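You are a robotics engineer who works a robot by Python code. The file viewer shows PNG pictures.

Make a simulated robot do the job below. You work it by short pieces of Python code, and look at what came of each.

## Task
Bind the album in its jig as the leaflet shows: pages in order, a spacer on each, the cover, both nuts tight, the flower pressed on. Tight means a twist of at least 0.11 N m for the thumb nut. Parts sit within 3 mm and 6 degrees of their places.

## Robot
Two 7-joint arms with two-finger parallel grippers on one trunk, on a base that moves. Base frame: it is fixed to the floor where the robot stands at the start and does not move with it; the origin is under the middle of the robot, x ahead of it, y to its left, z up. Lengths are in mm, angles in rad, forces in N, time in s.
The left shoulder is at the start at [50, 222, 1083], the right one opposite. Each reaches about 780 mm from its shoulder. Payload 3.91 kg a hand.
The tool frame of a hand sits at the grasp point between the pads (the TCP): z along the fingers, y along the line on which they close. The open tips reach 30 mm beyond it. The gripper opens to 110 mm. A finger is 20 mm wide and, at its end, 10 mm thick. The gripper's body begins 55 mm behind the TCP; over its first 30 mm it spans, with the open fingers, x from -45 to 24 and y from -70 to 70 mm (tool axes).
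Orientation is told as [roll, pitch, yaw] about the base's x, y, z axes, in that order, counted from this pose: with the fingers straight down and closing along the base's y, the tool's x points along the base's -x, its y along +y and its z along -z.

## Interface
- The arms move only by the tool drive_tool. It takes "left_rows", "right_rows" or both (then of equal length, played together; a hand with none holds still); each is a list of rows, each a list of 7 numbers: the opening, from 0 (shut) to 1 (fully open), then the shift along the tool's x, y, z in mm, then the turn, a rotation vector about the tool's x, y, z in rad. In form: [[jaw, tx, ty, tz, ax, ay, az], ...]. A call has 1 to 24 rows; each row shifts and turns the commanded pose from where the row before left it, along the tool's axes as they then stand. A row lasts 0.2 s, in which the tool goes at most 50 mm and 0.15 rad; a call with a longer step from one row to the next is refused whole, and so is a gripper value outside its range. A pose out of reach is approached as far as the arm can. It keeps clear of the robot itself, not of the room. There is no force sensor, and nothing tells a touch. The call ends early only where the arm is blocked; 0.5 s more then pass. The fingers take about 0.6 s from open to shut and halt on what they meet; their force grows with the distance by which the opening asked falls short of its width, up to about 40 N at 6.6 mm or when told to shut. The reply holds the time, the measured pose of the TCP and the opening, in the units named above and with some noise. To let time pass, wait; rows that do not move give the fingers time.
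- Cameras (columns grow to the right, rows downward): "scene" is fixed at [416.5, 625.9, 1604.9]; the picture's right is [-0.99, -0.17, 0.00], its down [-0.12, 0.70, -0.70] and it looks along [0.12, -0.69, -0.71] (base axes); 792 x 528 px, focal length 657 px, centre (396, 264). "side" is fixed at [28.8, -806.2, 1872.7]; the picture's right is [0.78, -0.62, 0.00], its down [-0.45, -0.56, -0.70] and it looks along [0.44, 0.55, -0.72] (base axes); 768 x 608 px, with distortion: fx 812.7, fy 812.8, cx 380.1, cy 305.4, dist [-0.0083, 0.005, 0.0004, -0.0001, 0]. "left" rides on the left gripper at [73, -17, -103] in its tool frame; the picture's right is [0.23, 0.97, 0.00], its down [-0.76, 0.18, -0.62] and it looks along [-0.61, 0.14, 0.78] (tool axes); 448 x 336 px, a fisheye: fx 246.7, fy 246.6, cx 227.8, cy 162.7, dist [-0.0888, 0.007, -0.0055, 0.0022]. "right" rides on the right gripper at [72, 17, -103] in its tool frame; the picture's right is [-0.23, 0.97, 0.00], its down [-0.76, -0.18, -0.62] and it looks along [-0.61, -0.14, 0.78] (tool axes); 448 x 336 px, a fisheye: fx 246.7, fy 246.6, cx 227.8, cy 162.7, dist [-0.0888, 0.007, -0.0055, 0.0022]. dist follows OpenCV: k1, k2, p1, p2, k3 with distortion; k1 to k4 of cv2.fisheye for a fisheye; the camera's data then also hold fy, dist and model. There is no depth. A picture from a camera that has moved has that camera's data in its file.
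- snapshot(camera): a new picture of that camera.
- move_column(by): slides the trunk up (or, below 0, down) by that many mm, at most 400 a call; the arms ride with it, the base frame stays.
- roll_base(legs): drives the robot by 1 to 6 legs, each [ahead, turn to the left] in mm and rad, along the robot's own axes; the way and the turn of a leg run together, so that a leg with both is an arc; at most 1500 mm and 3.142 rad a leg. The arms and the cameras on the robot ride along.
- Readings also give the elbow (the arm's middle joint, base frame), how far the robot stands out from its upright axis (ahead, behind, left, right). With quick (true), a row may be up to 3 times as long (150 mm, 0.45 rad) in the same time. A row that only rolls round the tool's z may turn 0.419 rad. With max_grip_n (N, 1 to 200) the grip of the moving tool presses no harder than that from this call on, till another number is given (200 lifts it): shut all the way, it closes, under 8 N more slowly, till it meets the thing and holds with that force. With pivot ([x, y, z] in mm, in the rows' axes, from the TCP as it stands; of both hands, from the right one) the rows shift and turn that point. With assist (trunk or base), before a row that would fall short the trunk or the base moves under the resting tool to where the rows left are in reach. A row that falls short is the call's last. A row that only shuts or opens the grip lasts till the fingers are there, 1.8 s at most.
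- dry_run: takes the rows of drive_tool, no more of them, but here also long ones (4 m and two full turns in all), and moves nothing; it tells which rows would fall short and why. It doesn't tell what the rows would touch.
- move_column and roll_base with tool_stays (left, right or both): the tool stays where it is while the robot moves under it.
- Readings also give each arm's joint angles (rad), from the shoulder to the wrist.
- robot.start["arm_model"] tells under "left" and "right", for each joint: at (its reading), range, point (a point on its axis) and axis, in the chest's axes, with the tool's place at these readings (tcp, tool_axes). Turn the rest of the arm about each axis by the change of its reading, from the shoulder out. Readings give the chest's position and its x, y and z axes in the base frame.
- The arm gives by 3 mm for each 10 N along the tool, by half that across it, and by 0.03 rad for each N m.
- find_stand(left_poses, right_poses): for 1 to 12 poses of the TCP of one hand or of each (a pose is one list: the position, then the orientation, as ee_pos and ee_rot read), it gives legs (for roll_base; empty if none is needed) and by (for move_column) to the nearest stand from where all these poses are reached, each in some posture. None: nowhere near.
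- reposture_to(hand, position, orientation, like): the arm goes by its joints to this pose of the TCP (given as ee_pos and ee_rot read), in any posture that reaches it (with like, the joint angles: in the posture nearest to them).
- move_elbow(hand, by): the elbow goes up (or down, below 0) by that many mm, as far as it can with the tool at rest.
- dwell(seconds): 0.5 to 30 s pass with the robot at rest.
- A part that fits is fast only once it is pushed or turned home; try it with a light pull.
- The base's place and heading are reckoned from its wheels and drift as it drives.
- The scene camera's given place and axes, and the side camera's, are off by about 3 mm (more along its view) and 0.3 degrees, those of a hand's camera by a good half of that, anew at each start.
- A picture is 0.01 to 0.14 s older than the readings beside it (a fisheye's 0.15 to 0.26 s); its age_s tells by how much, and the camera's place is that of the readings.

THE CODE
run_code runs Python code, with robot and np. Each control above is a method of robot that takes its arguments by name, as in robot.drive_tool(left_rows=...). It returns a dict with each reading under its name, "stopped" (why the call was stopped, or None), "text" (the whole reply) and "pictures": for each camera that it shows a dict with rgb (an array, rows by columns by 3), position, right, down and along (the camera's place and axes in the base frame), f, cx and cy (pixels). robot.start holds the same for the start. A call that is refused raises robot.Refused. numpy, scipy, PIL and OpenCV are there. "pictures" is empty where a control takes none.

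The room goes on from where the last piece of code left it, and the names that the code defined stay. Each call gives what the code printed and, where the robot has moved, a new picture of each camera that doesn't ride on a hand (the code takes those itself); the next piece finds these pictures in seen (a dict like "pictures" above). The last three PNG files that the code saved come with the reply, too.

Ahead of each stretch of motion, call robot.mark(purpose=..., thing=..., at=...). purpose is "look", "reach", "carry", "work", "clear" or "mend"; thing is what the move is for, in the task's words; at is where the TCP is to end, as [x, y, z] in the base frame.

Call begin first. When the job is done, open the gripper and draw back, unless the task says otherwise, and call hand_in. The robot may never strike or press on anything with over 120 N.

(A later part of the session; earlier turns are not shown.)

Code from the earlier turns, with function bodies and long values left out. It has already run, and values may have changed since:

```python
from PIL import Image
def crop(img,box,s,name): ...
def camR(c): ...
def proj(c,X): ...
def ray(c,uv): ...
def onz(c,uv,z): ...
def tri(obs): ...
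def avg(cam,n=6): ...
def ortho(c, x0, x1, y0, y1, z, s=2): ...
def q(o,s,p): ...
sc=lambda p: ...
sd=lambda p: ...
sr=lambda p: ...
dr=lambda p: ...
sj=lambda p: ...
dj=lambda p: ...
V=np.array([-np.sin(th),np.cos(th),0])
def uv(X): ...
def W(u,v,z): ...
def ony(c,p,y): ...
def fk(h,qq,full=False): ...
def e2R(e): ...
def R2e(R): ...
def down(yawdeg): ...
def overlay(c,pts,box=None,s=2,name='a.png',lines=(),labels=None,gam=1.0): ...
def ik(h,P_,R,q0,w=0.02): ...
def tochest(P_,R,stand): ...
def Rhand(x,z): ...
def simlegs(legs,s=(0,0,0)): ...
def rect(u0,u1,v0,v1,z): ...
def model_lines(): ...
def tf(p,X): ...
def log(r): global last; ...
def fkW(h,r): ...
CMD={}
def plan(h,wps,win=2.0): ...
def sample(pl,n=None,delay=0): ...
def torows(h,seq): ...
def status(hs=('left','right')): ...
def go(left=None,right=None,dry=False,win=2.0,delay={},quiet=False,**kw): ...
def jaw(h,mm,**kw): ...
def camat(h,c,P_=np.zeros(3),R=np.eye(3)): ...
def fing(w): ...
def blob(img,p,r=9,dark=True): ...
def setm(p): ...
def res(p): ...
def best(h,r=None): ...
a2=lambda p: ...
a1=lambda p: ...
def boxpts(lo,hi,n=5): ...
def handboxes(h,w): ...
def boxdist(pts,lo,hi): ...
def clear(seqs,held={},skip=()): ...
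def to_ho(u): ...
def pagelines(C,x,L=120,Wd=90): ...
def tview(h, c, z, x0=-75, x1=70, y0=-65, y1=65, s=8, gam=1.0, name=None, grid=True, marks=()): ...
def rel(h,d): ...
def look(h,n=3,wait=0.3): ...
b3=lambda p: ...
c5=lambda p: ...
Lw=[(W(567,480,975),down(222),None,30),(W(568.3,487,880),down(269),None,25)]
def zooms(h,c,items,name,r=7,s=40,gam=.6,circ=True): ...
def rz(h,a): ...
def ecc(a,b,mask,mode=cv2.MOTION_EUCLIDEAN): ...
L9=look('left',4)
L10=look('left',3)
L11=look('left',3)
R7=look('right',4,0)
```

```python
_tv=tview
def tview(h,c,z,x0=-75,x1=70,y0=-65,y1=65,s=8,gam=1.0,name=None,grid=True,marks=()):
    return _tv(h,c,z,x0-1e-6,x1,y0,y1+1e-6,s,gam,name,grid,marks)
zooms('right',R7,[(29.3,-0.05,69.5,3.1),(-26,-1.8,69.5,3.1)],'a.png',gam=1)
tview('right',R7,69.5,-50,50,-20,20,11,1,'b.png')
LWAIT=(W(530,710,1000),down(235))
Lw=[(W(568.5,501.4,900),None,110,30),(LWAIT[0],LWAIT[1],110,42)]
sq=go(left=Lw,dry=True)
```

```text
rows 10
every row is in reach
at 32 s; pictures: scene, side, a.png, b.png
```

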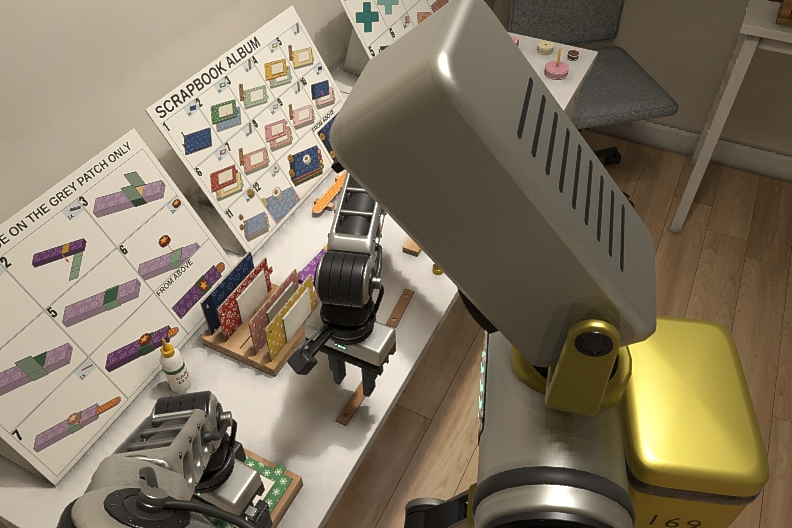

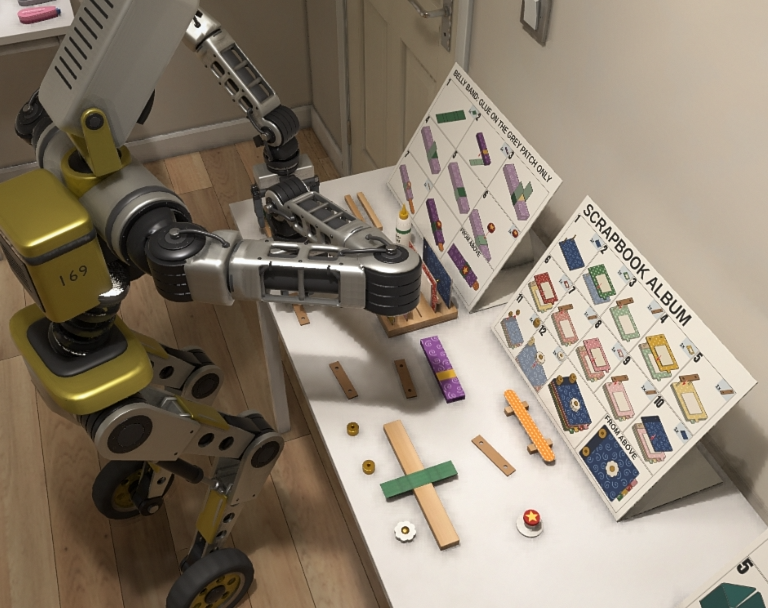

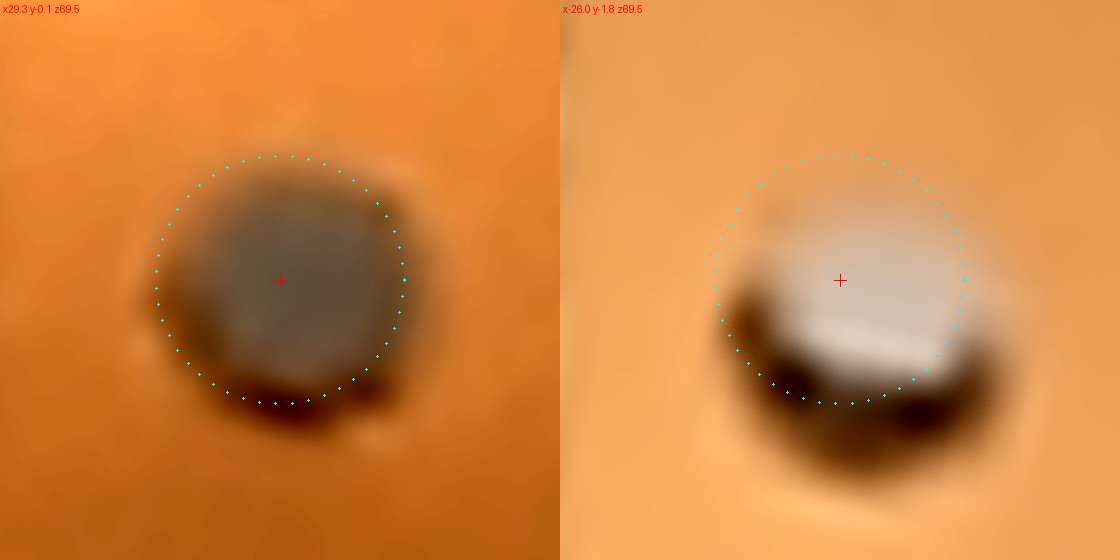

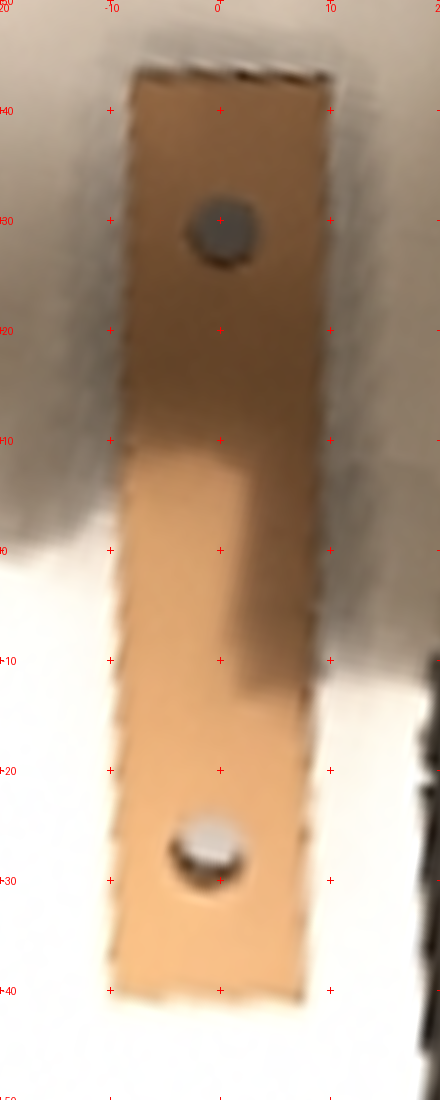

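```python
tg=rel('right',(1.5,-0.25,40)); Rn=rz('right',0.027)
robot.mark(purpose='reach',thing='spacer',at=[float(x) for x in tg])
go(left=Lw,right=[(rel('right',(1.5,-0.25,30)),Rn,30,10),(tg,None,28,4)])
R8=look('right',4)
tview('right',R8,28,-50,50,-30,30,10,1,'b.png')
```

```text
rows 10
left: cmd [ 530.  710. 1000.] read-cmd [-0.87  0.03  0.  ] fk-cmd [-0.7   0.6  -0.47] rot(mrad) [-1.  1.  4.] open 108.5 q [ 2.31  0.89 -2.18  1.81 -1.15  1.48  1.4 ] elbow [ 261.  817. 1207.]
right: cmd [515.55 271.5  810.  ] read-cmd [-1.4  -0.22 -0.6 ] fk-cmd [-0.05 -0.28  0.03] rot(mrad) [ 2. -0.  3.] open 27.5 q [ 1.49  0.86 -1.85  2.4  -1.87  1.38  0.34] elbow [ 585.   -3. 1060.]
t 34.2 chest [292.2, 256.6, 1083.0] stopped None
at 34 s; pictures: scene, side, b.png
```

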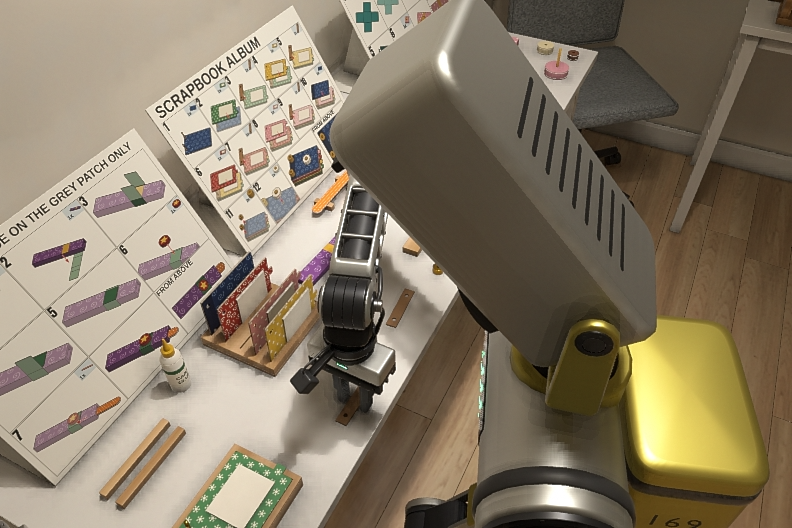

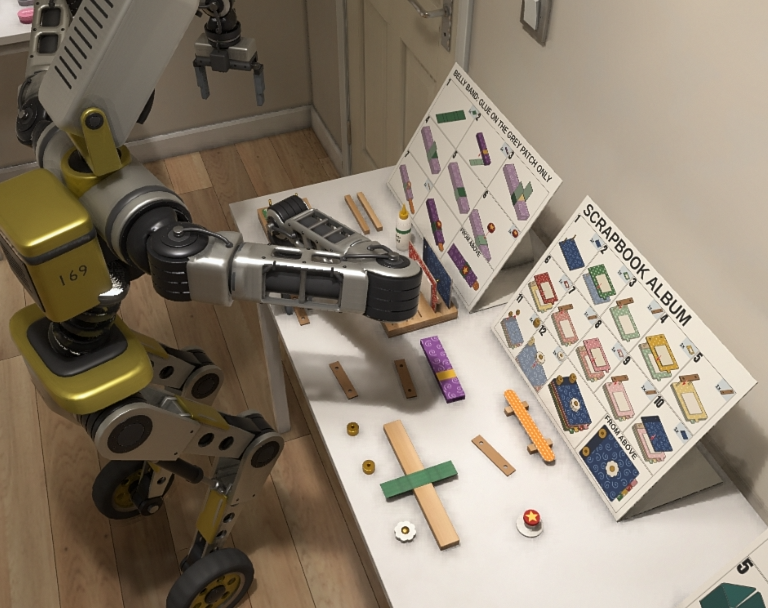

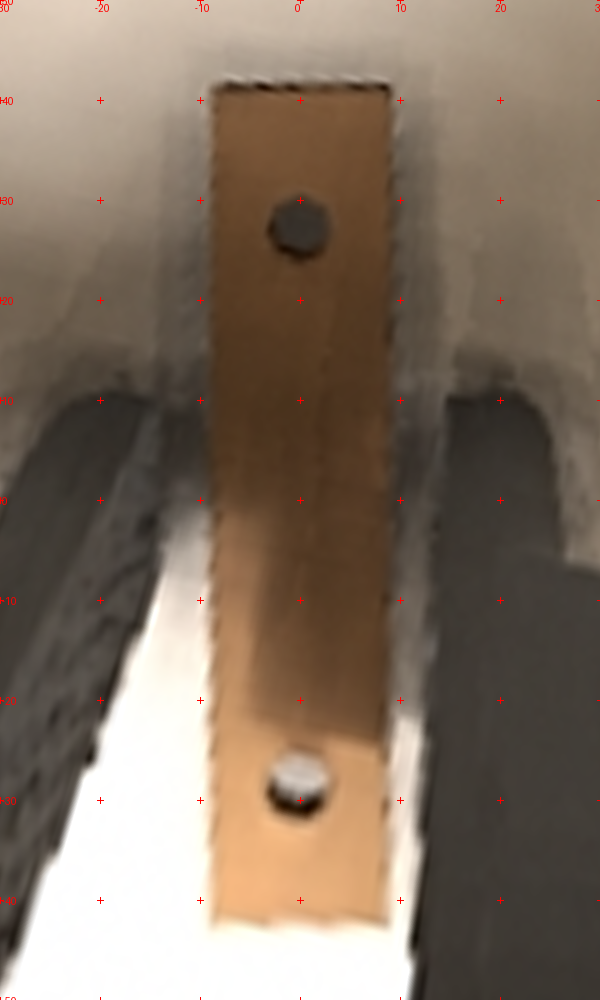

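```python
go(right=[(rel('right',(0,0,1.2)),None,None,3)],win=0.5)
R9=look('right',3)
jaw('right',0,max_grip_n=20)
R10=look('right',3)
a=[tview('right',c,28,-50,50,-22,22,10,.8) for c in (R8,R9,R10)]
Image.fromarray(np.hstack(a)).save('a.png')
```

```text
rows 1
right: cmd [515.55 271.5  808.8 ] read-cmd [-1.3  -0.19  0.6 ] fk-cmd [-0.65 -0.43  0.84] rot(mrad) [ 2. -2.  3.] open 27.5 q [ 1.49  0.86 -1.85  2.4  -1.87  1.38  0.34] elbow [ 585.   -3. 1060.]
t 34.6 chest [292.1, 256.7, 1083.0] stopped None
right: cmd [515.55 271.5  808.8 ] read-cmd [-1.43 -0.13  0.6 ] fk-cmd [-0.34 -0.49  0.69] rot(mrad) [ 2. -0.  3.] open 17.2 q [ 1.49  0.86 -1.85  2.39 -1.86  1.38  0.34] elbow [ 585.   -3. 1060.]
t 35.4 chest [292.1, 256.7, 1083.0] stopped None
at 35 s; pictures: scene, side, a.png
```

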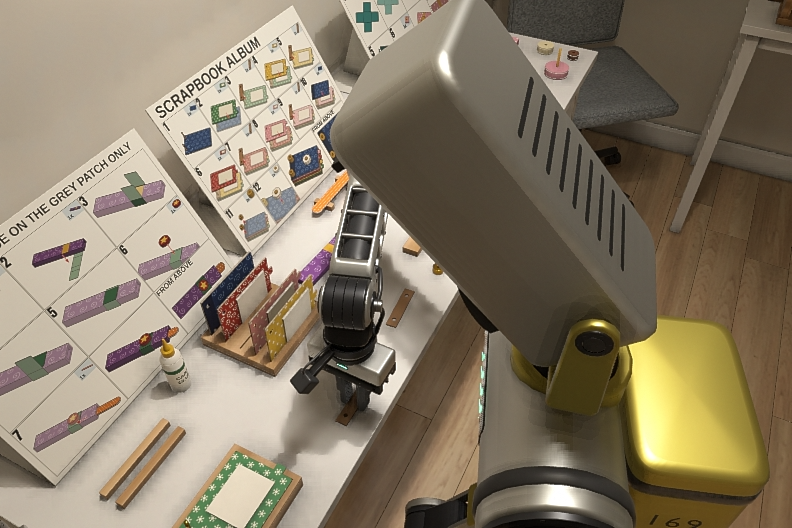

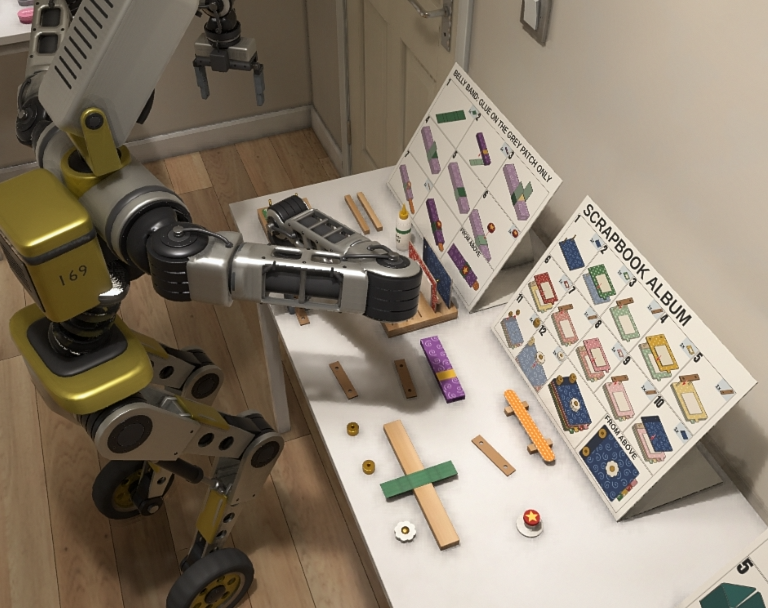

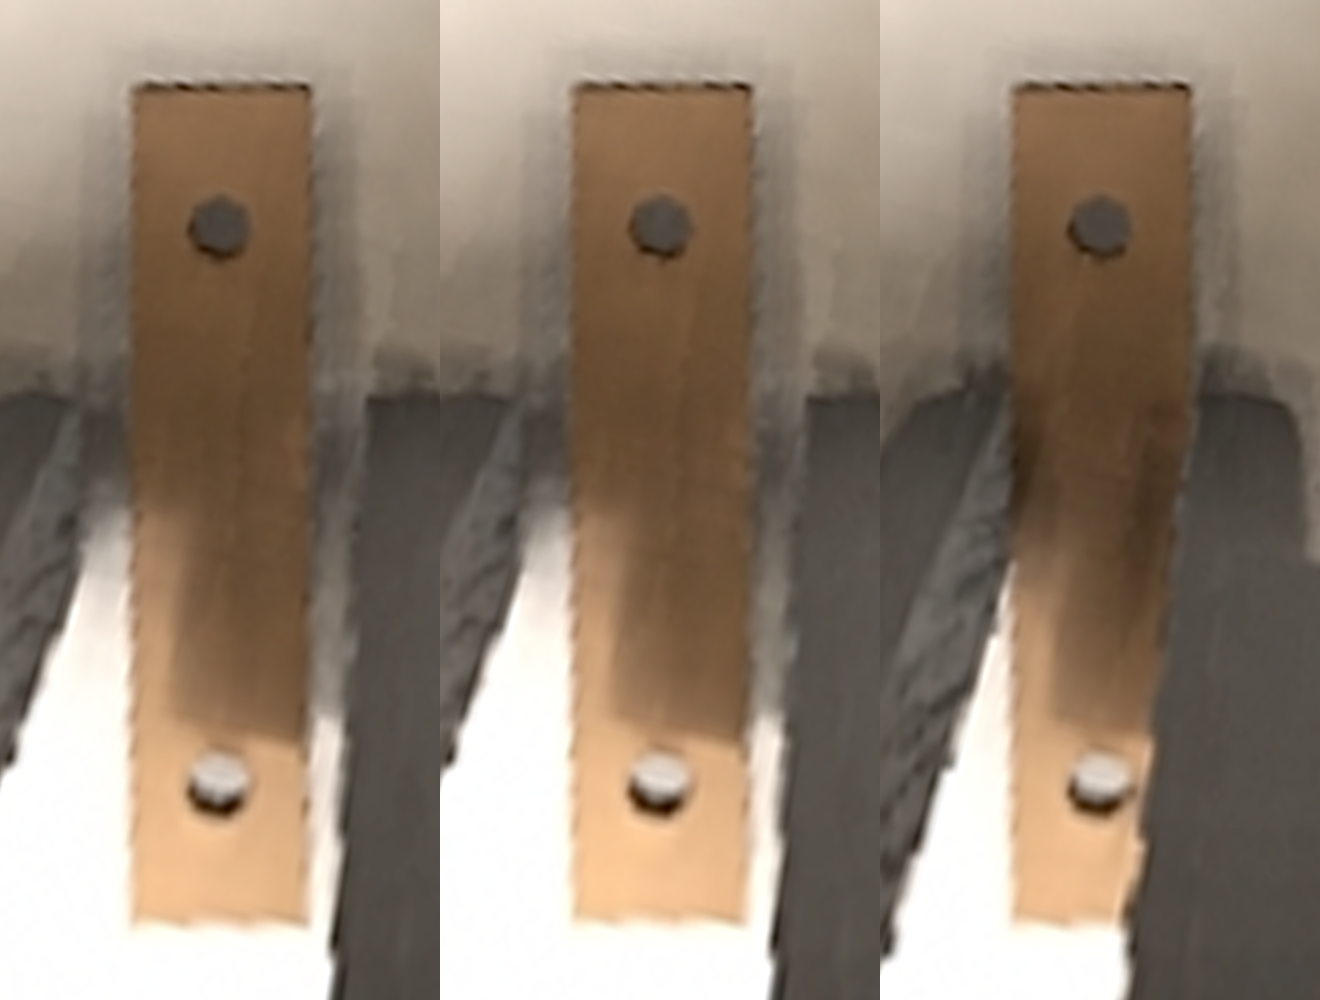

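```python
robot.mark(purpose='carry',thing='spacer',at=[float(x) for x in W(568,538,840)])
p0=CMD['right'][0]
Rw=[(p0+[0,0,12],None,None,8),(p0+[0,0,60]+15*V,down(-85),None,30),(W(556,440,895),down(-20),None,35),(W(568,494,884),down(-0.75),None,25)]
sq=go(right=Rw,dry=True); clear(sq,held={'right':((-42,-9,28),(42,9,30))},skip=('table',))
go(right=Rw)
R11=look('right',6)
overlay(camat('right',R11),[],s=3,name='a.png',gam=.8)
tview('right',R11,49,-60,60,-30,80,9,.7,'b.png')
```

```text
rows 16
every row is in reach
{}
rows 16
right: cmd [568. 494. 884.] read-cmd [1.09 0.49 0.  ] fk-cmd [1.55 1.93 0.54] rot(mrad) [-1. -1. -2.] open 17.1 q [ 1.6   0.13 -1.65  1.59 -1.54  1.5  -1.35] elbow [ 610.  212. 1094.]
t 39.1 chest [292.1, 257.7, 1086.2] stopped None
at 39 s; pictures: scene, side, a.png, b.png
```

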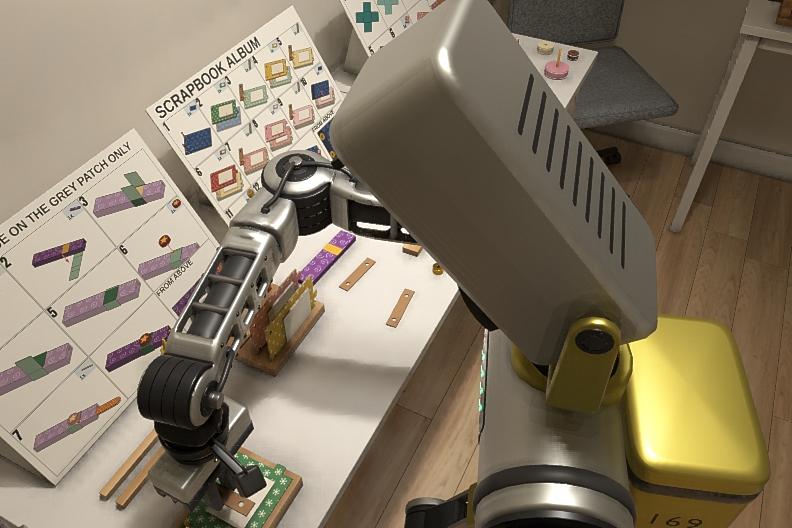

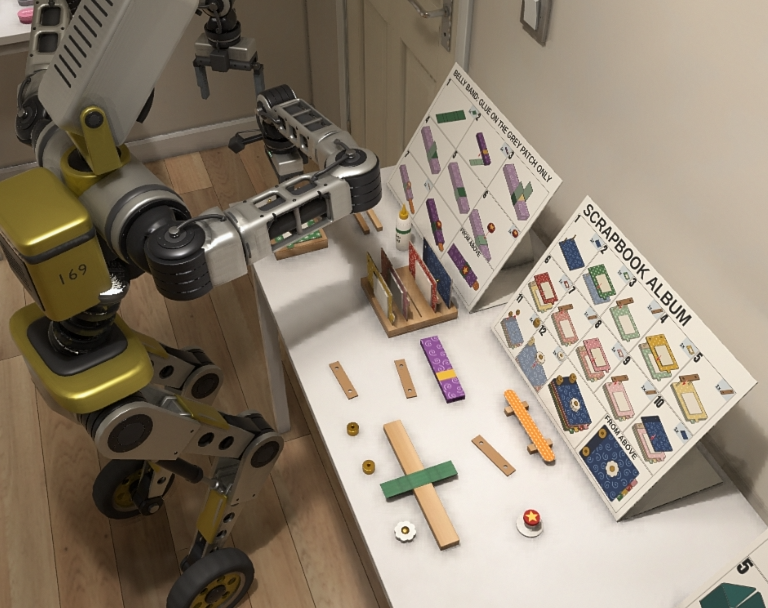

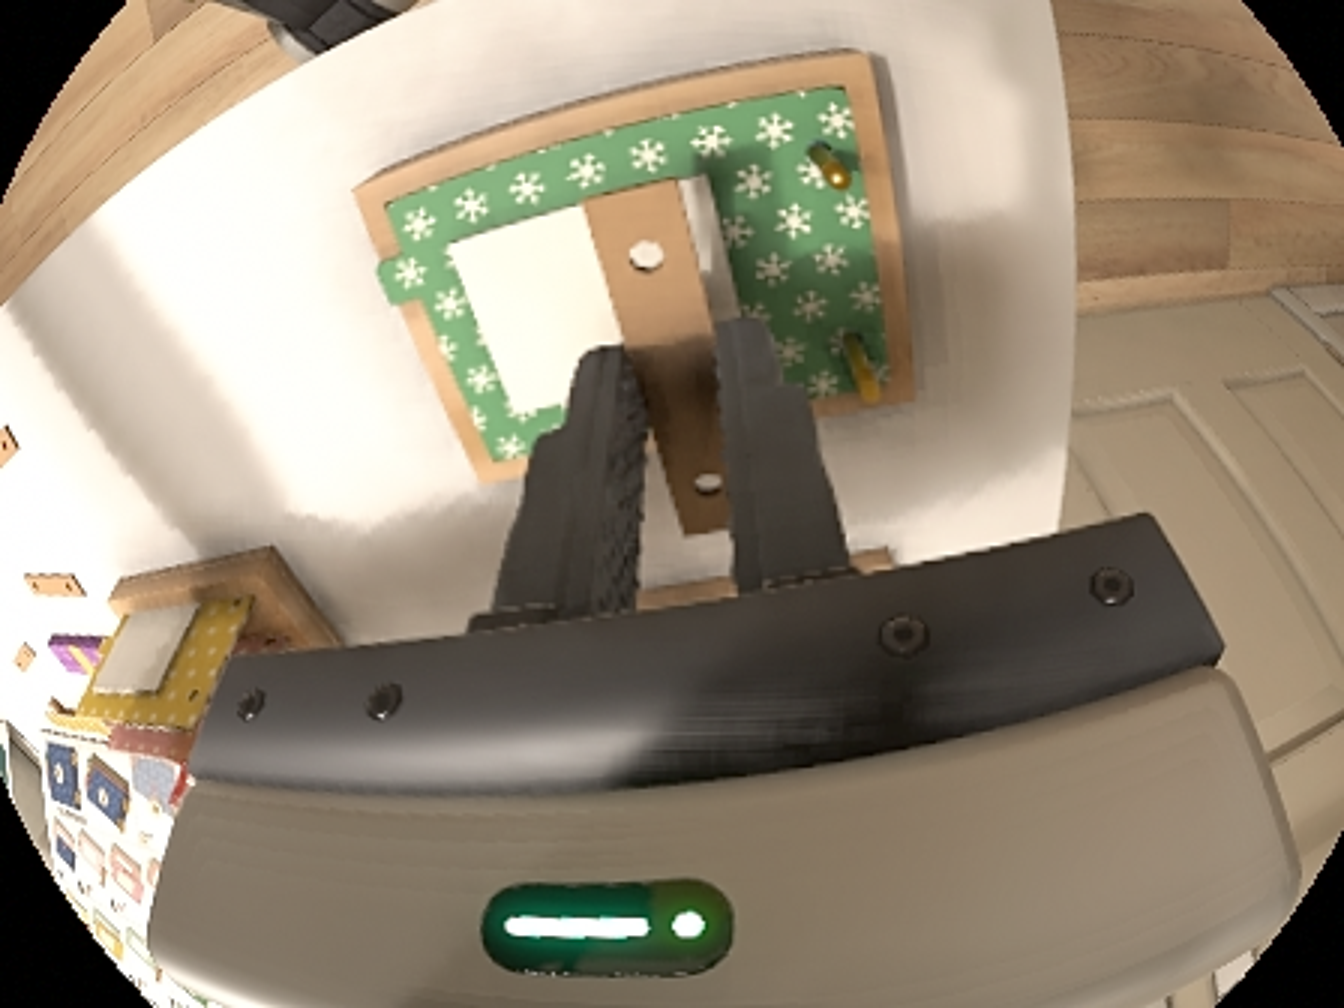

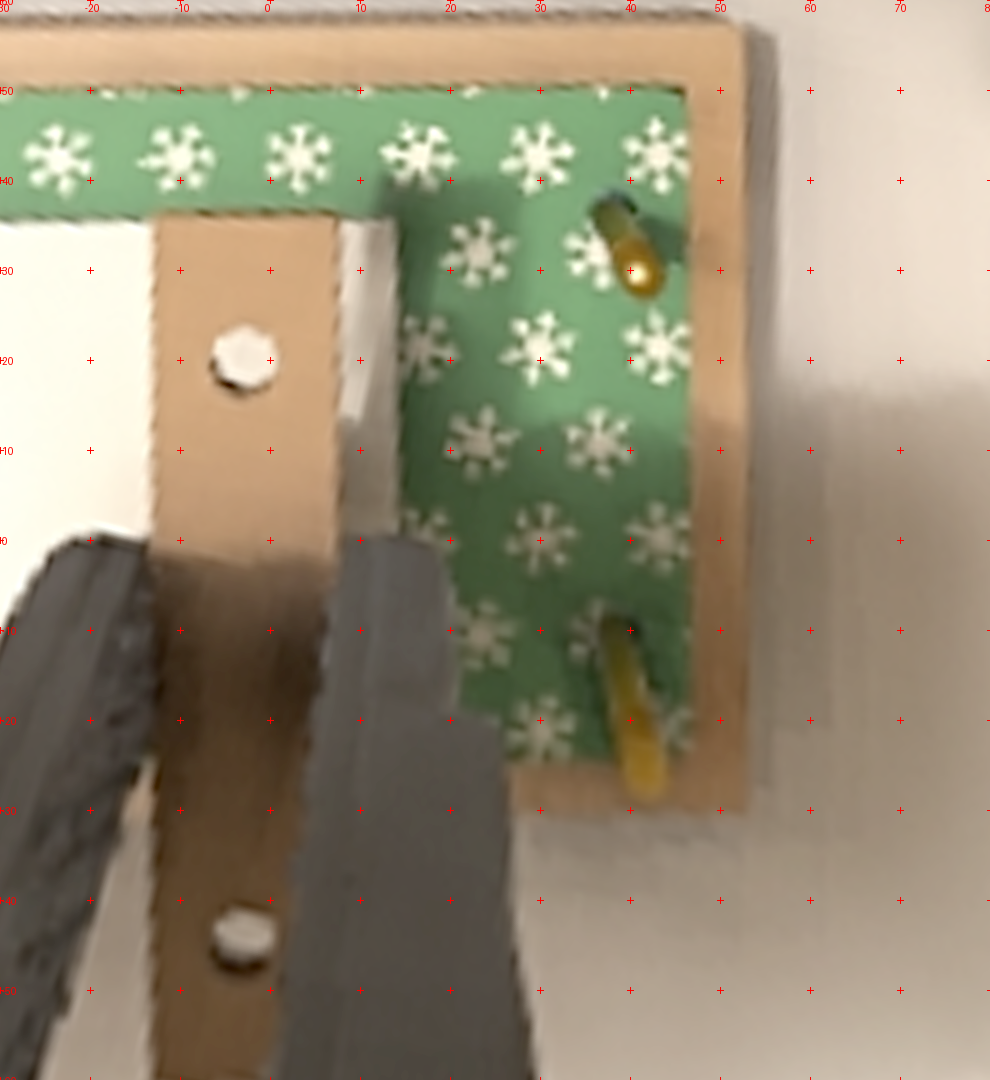

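```python
zooms('right',R11,[(29.5,41.0,49,2.6),(-26.3,41.8,49,2.6),(29.3,42.1,78,3.1),(-26.3,42.9,78,3.1),(27.3,0,28,3.2),(-28.4,0,28,3.2)],'a.png',r=7,s=32,gam=.8)
```

```text
at 39 s; pictures: a.png
```

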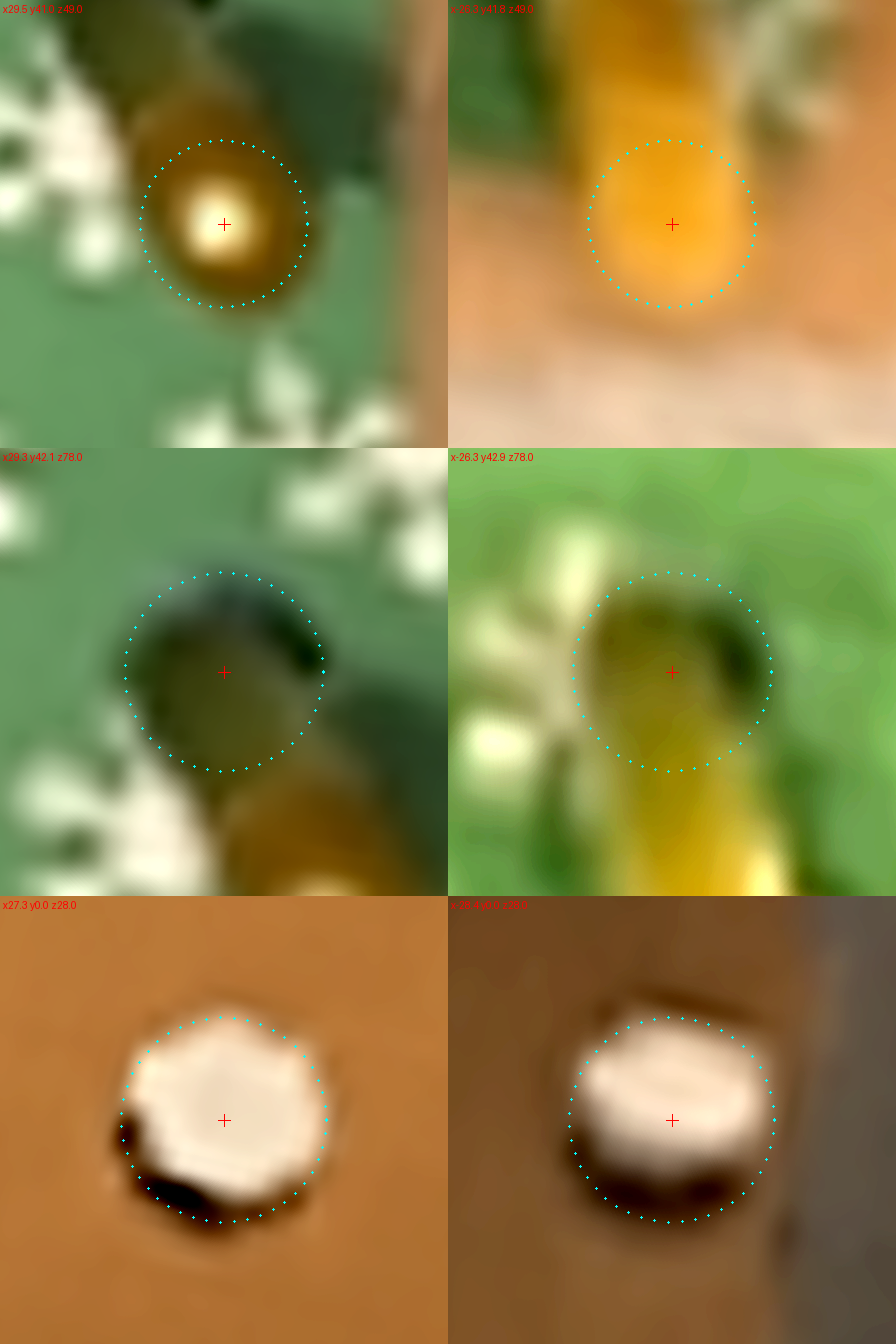

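```python
go(right=[(rel('right',(1.95,41.7,6)),rz('right',-0.013),None,16),(rel('right',(1.95,41.7,16)),None,None,5)])
R12=look('right',6)
zooms('right',R12,[(27.2,0,33,2.4),(-28.5,0,33,2.4),(27.2,0,28,3.2),(-28.5,0,28,3.2)],'a.png',r=7,s=32,gam=.8)
a=tview('right',R11,78,-40+1.95,60+1.95,-45+41.7,30+41.7,8,.7,'b.png');b=tview('right',R12,62,-40,60,-45,30,8,.7,'c.png')
```

```text
rows 7
right: cmd [566.6  535.72 868.  ] read-cmd [ 0.05  0.27 -0.3 ] fk-cmd [0.23 1.64 1.27] rot(mrad) [4. 2. 1.] open 17.1 q [ 1.57 -0.01 -1.66  1.42 -1.55  1.48 -1.4 ] elbow [ 598.  247. 1083.]
t 40.8 chest [292.1, 257.7, 1086.2] stopped None
at 41 s; pictures: scene, side, a.png, b.png, c.png
```

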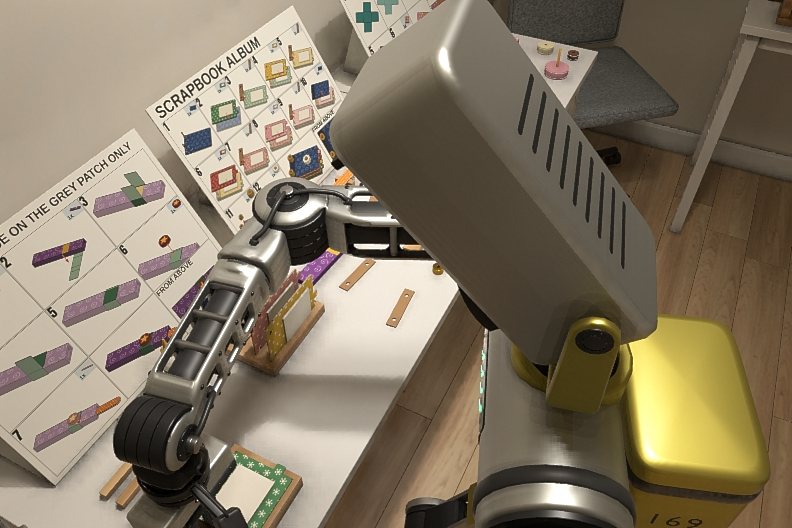

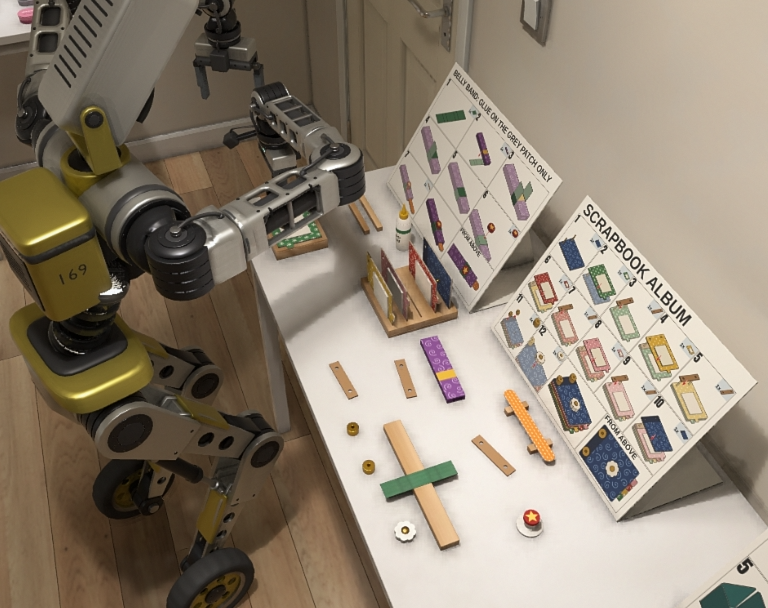

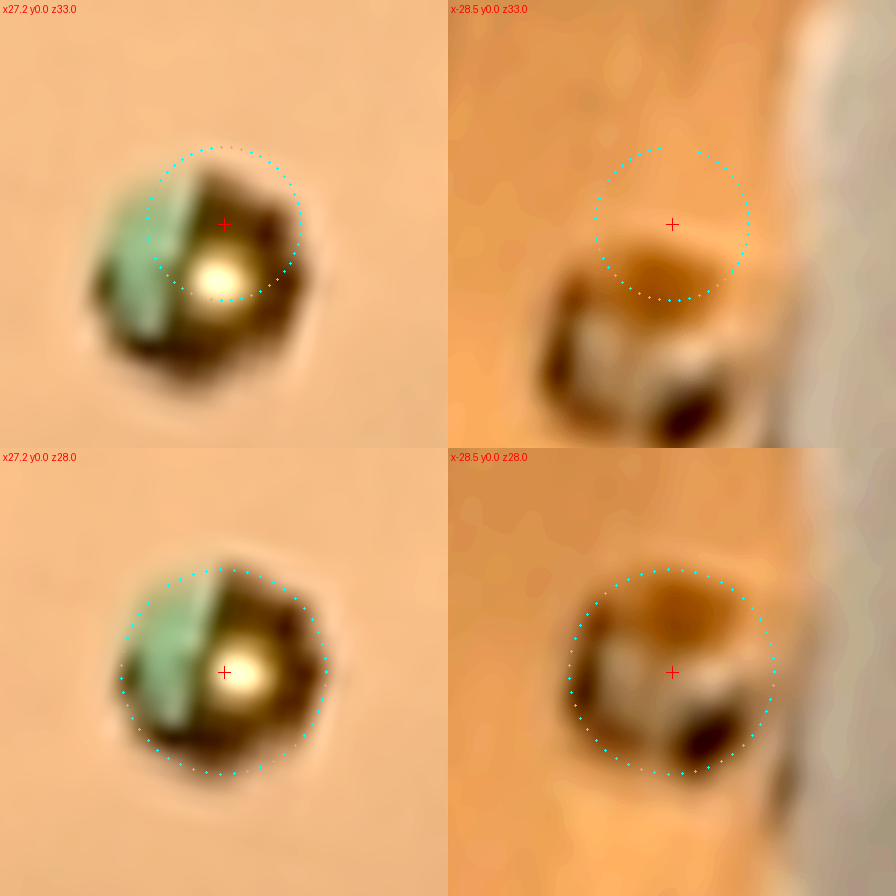

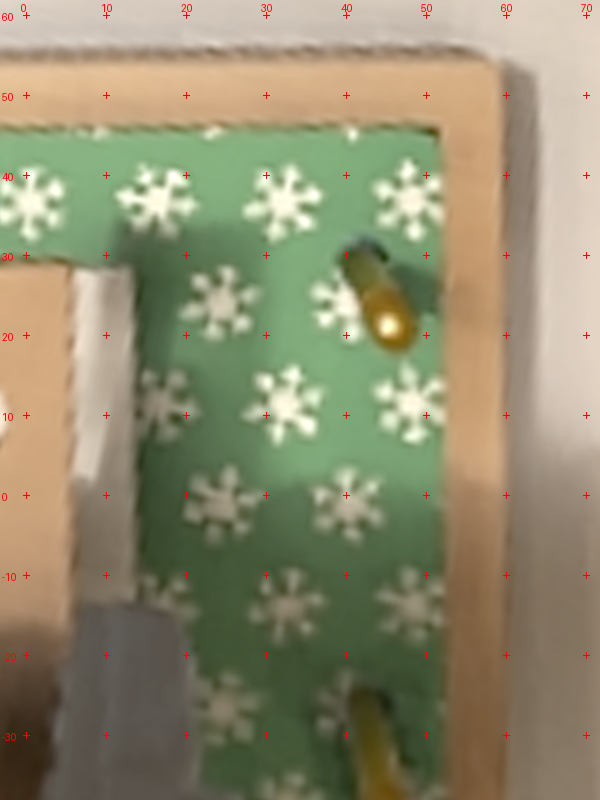

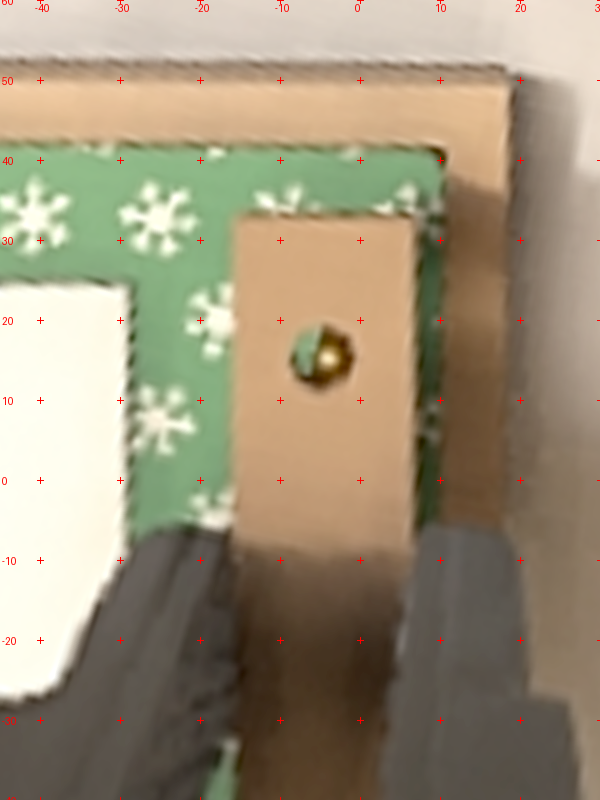

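```python
go(right=[(rel('right',(-1.4,0.15,0.7)),None,None,2),(rel('right',(-1.4,0.15,10)),None,None,4)],win=1)
R13=look('right',4)
zooms('right',R13,[(27.2,0,28,3.2),(-28.5,0,28,3.2)],'a.png',r=9,s=28,gam=.8)
b=tview('right',R13,52,-60,60,-45,30,8,.7,'c.png')
```

```text
rows 5
right: cmd [568.   535.87 858.  ] read-cmd [-1.    0.02  5.9 ] fk-cmd [ 0.55 -0.64  6.23] rot(mrad) [ 7.  2. -2.] open 17.1 q [ 1.56 -0.01 -1.66  1.41 -1.56  1.47 -1.41] elbow [ 594.  248. 1080.]
t 42.0 chest [291.6, 255.9, 1084.7] stopped None
at 42 s; pictures: scene, side, a.png, c.png
```

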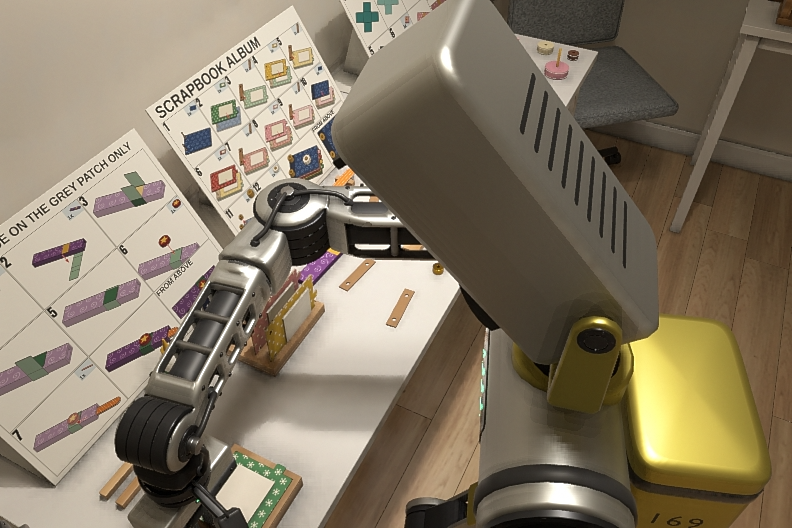

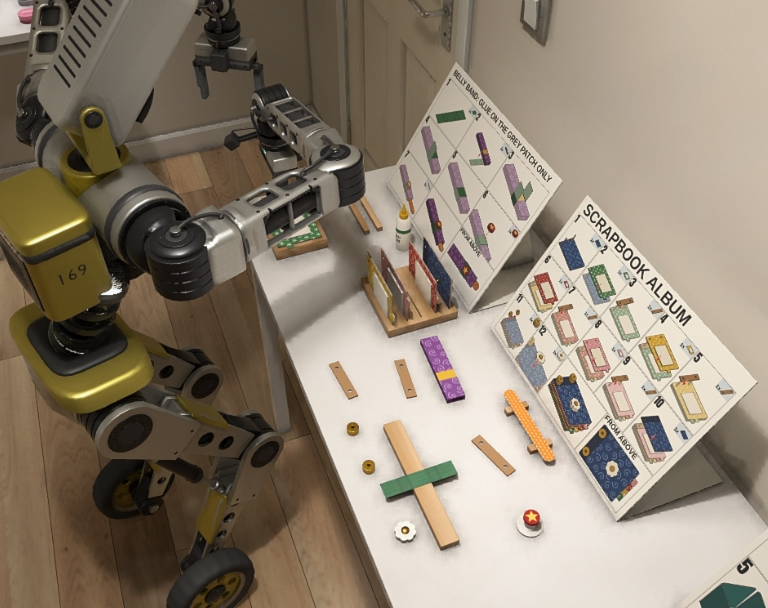

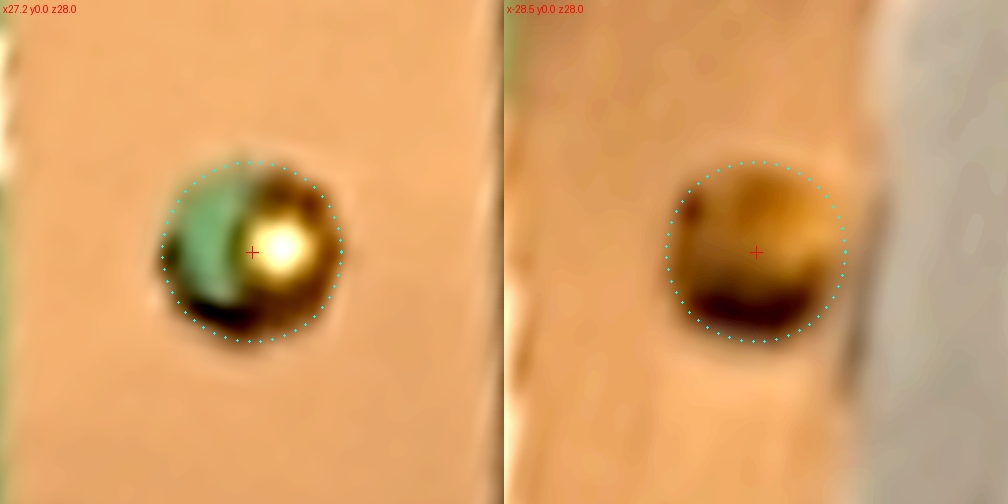

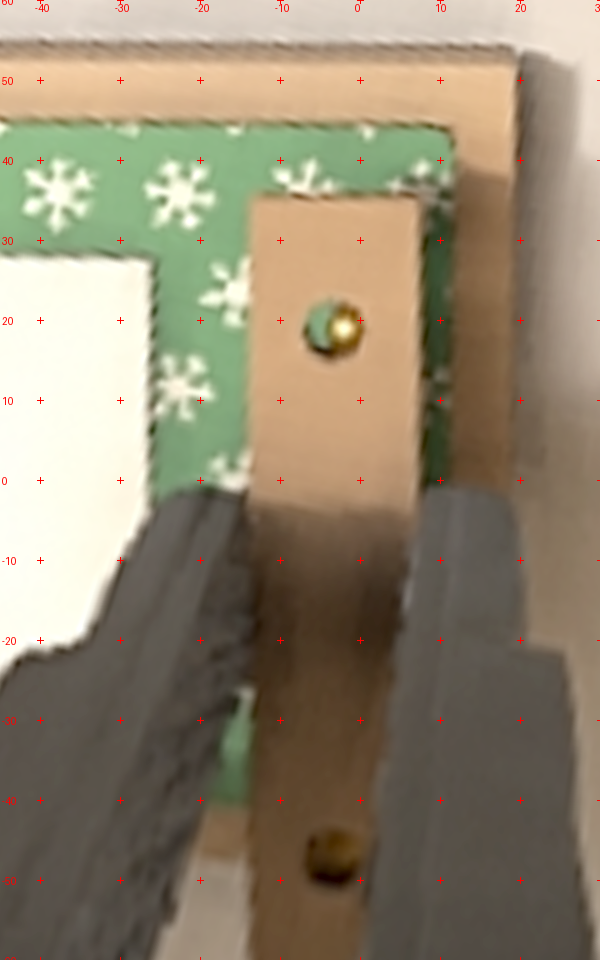

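```python
robot.mark(purpose='mend',thing='spacer',at=[float(x) for x in W(568,537,865)])
go(right=[(rel('right',(0,0,-6)),None,None,6),(rel('right',(-0.1,1.1,-7)),None,None,2)],win=0.6)
R14=look('right',5)
zooms('right',R14,[(27.2,0,28,3.2),(-28.5,0,28,3.2)],'a.png',r=9,s=28,gam=.8)
b=tview('right',R14,59,-40,60,-45,30,8,.7,'c.png')
```

```text
rows 3
right: cmd [568.1  536.97 865.  ] read-cmd [1.34 0.5  0.2 ] fk-cmd [0.9  1.29 0.52] rot(mrad) [ 3.  5. -0.] open 17.1 q [ 1.56 -0.01 -1.66  1.4  -1.56  1.48 -1.41] elbow [ 597.  250. 1082.]
t 42.9 chest [292.0, 258.2, 1085.7] stopped None
at 43 s; pictures: scene, side, a.png, c.png
```

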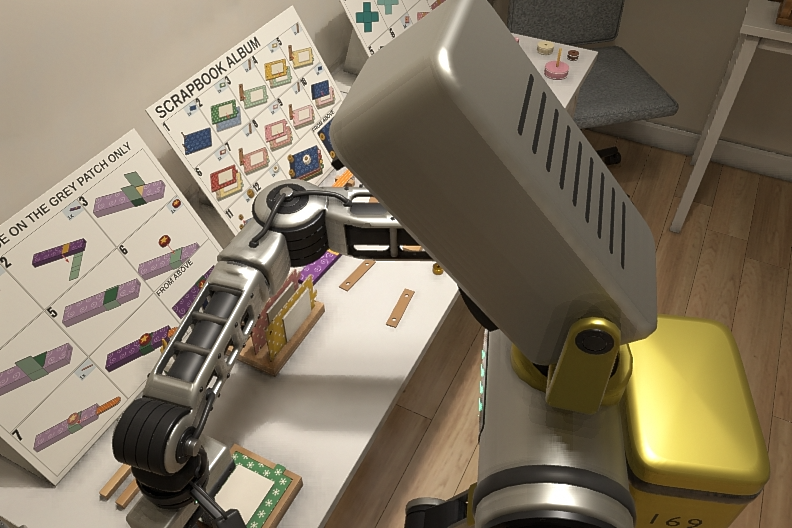

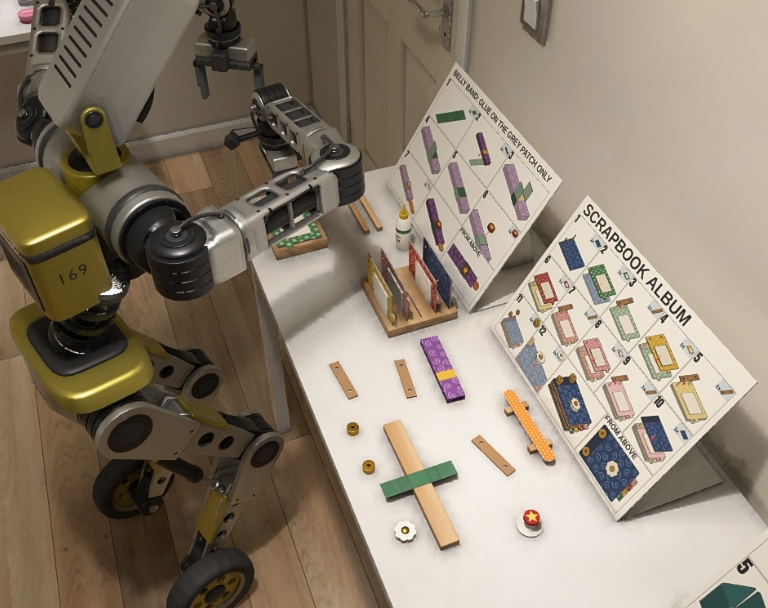

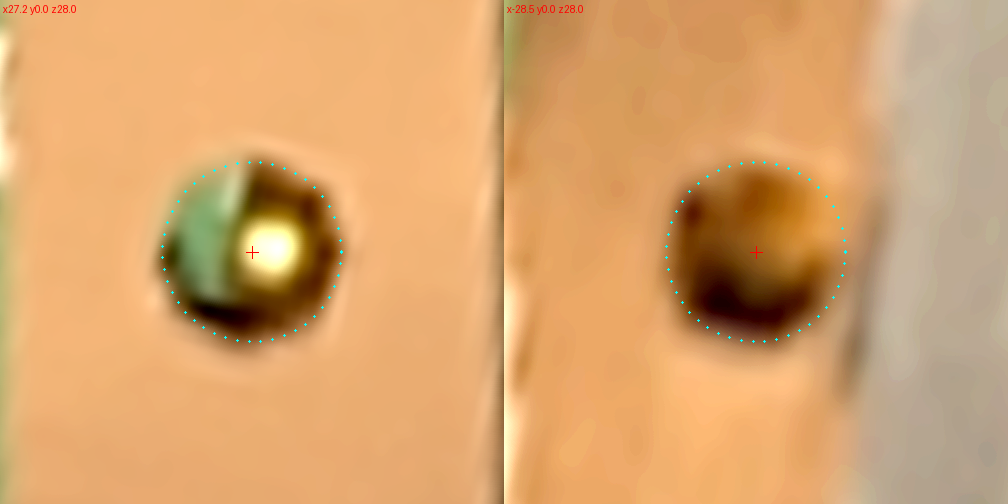

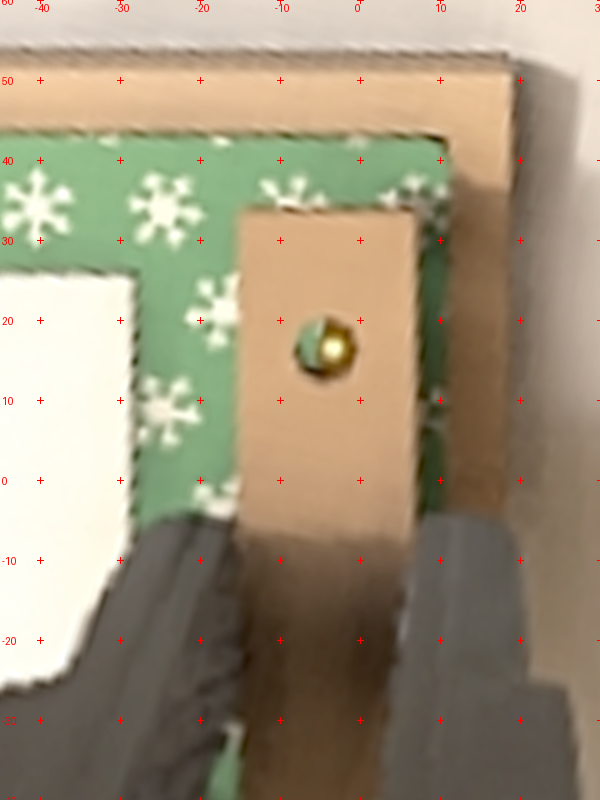

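```python
go(right=[(rel('right',(0,1.0,0)),None,None,1),(rel('right',(0,1.1,3)),None,None,2)],win=0.5)
R15=look('right',5)
zooms('right',R15,[(27.2,0,28,3.2),(-28.5,0,28,3.2)],'a.png',r=9,s=28,gam=.8)
```

```text
rows 4
right: cmd [568.1  538.07 862.  ] read-cmd [ 1.2  -0.12  2.8 ] fk-cmd [0.35 0.81 3.22] rot(mrad) [ 2. -0. -1.] open 17.1 q [ 1.56 -0.02 -1.67  1.4  -1.56  1.48 -1.4 ] elbow [ 595.  252. 1081.]
t 44.0 chest [291.9, 258.1, 1085.9] stopped None
at 44 s; pictures: scene, side, a.png
```

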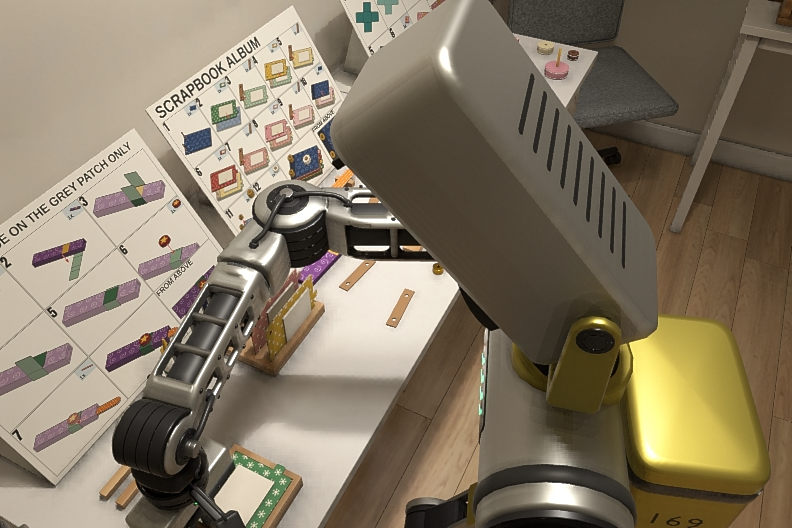

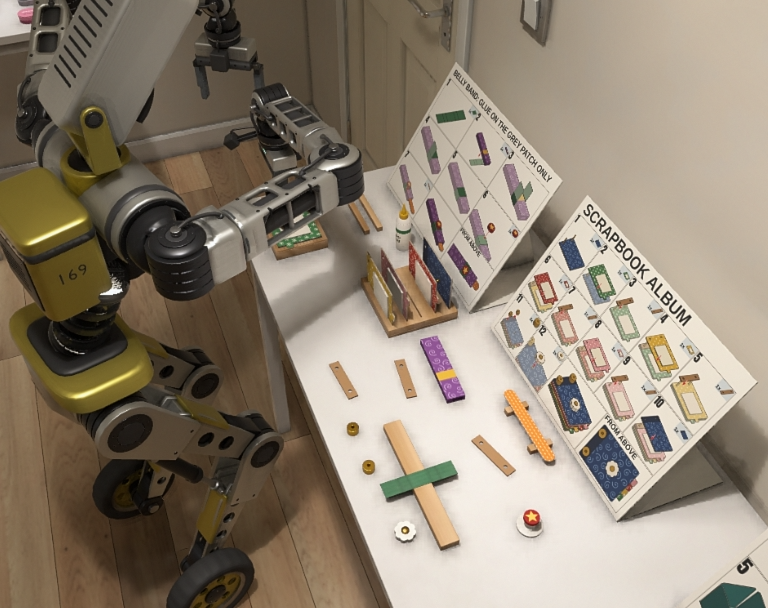

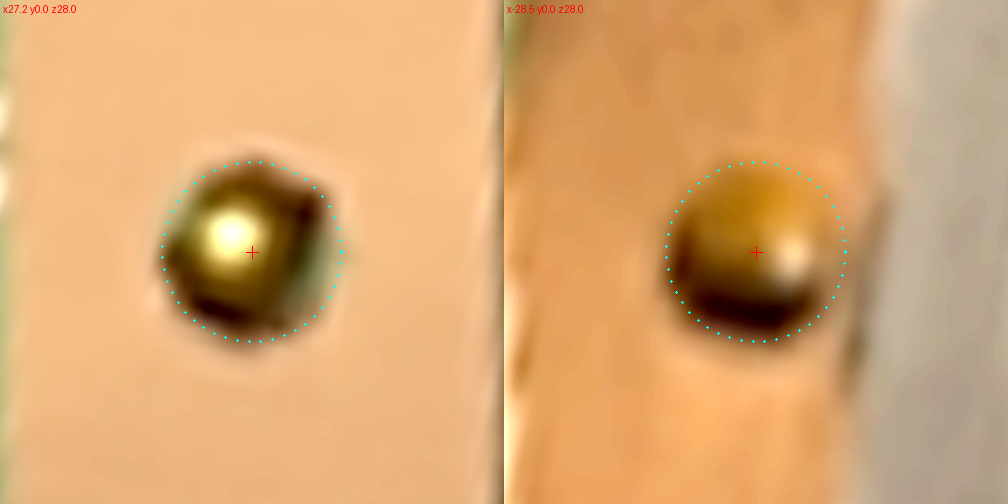

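```python
go(right=[(rel('right',(0,-1.4,-0.7)),None,None,0.5)],win=0.3)
R16=look('right',5)
zooms('right',R16,[(27.2,0,28,3.2),(-28.5,0,28,3.2)],'a.png',r=9,s=28,gam=.8)
```

```text
rows 4
right: cmd [568.1  536.67 862.7 ] read-cmd [0.6  0.16 0.2 ] fk-cmd [0.19 0.93 0.16] rot(mrad) [5. 3. 1.] open 17.1 q [ 1.56 -0.01 -1.67  1.41 -1.57  1.47 -1.41] elbow [ 594.  250. 1083.]
t 45.2 chest [292.1, 258.2, 1085.8] stopped None
at 45 s; pictures: scene, side, a.png
```

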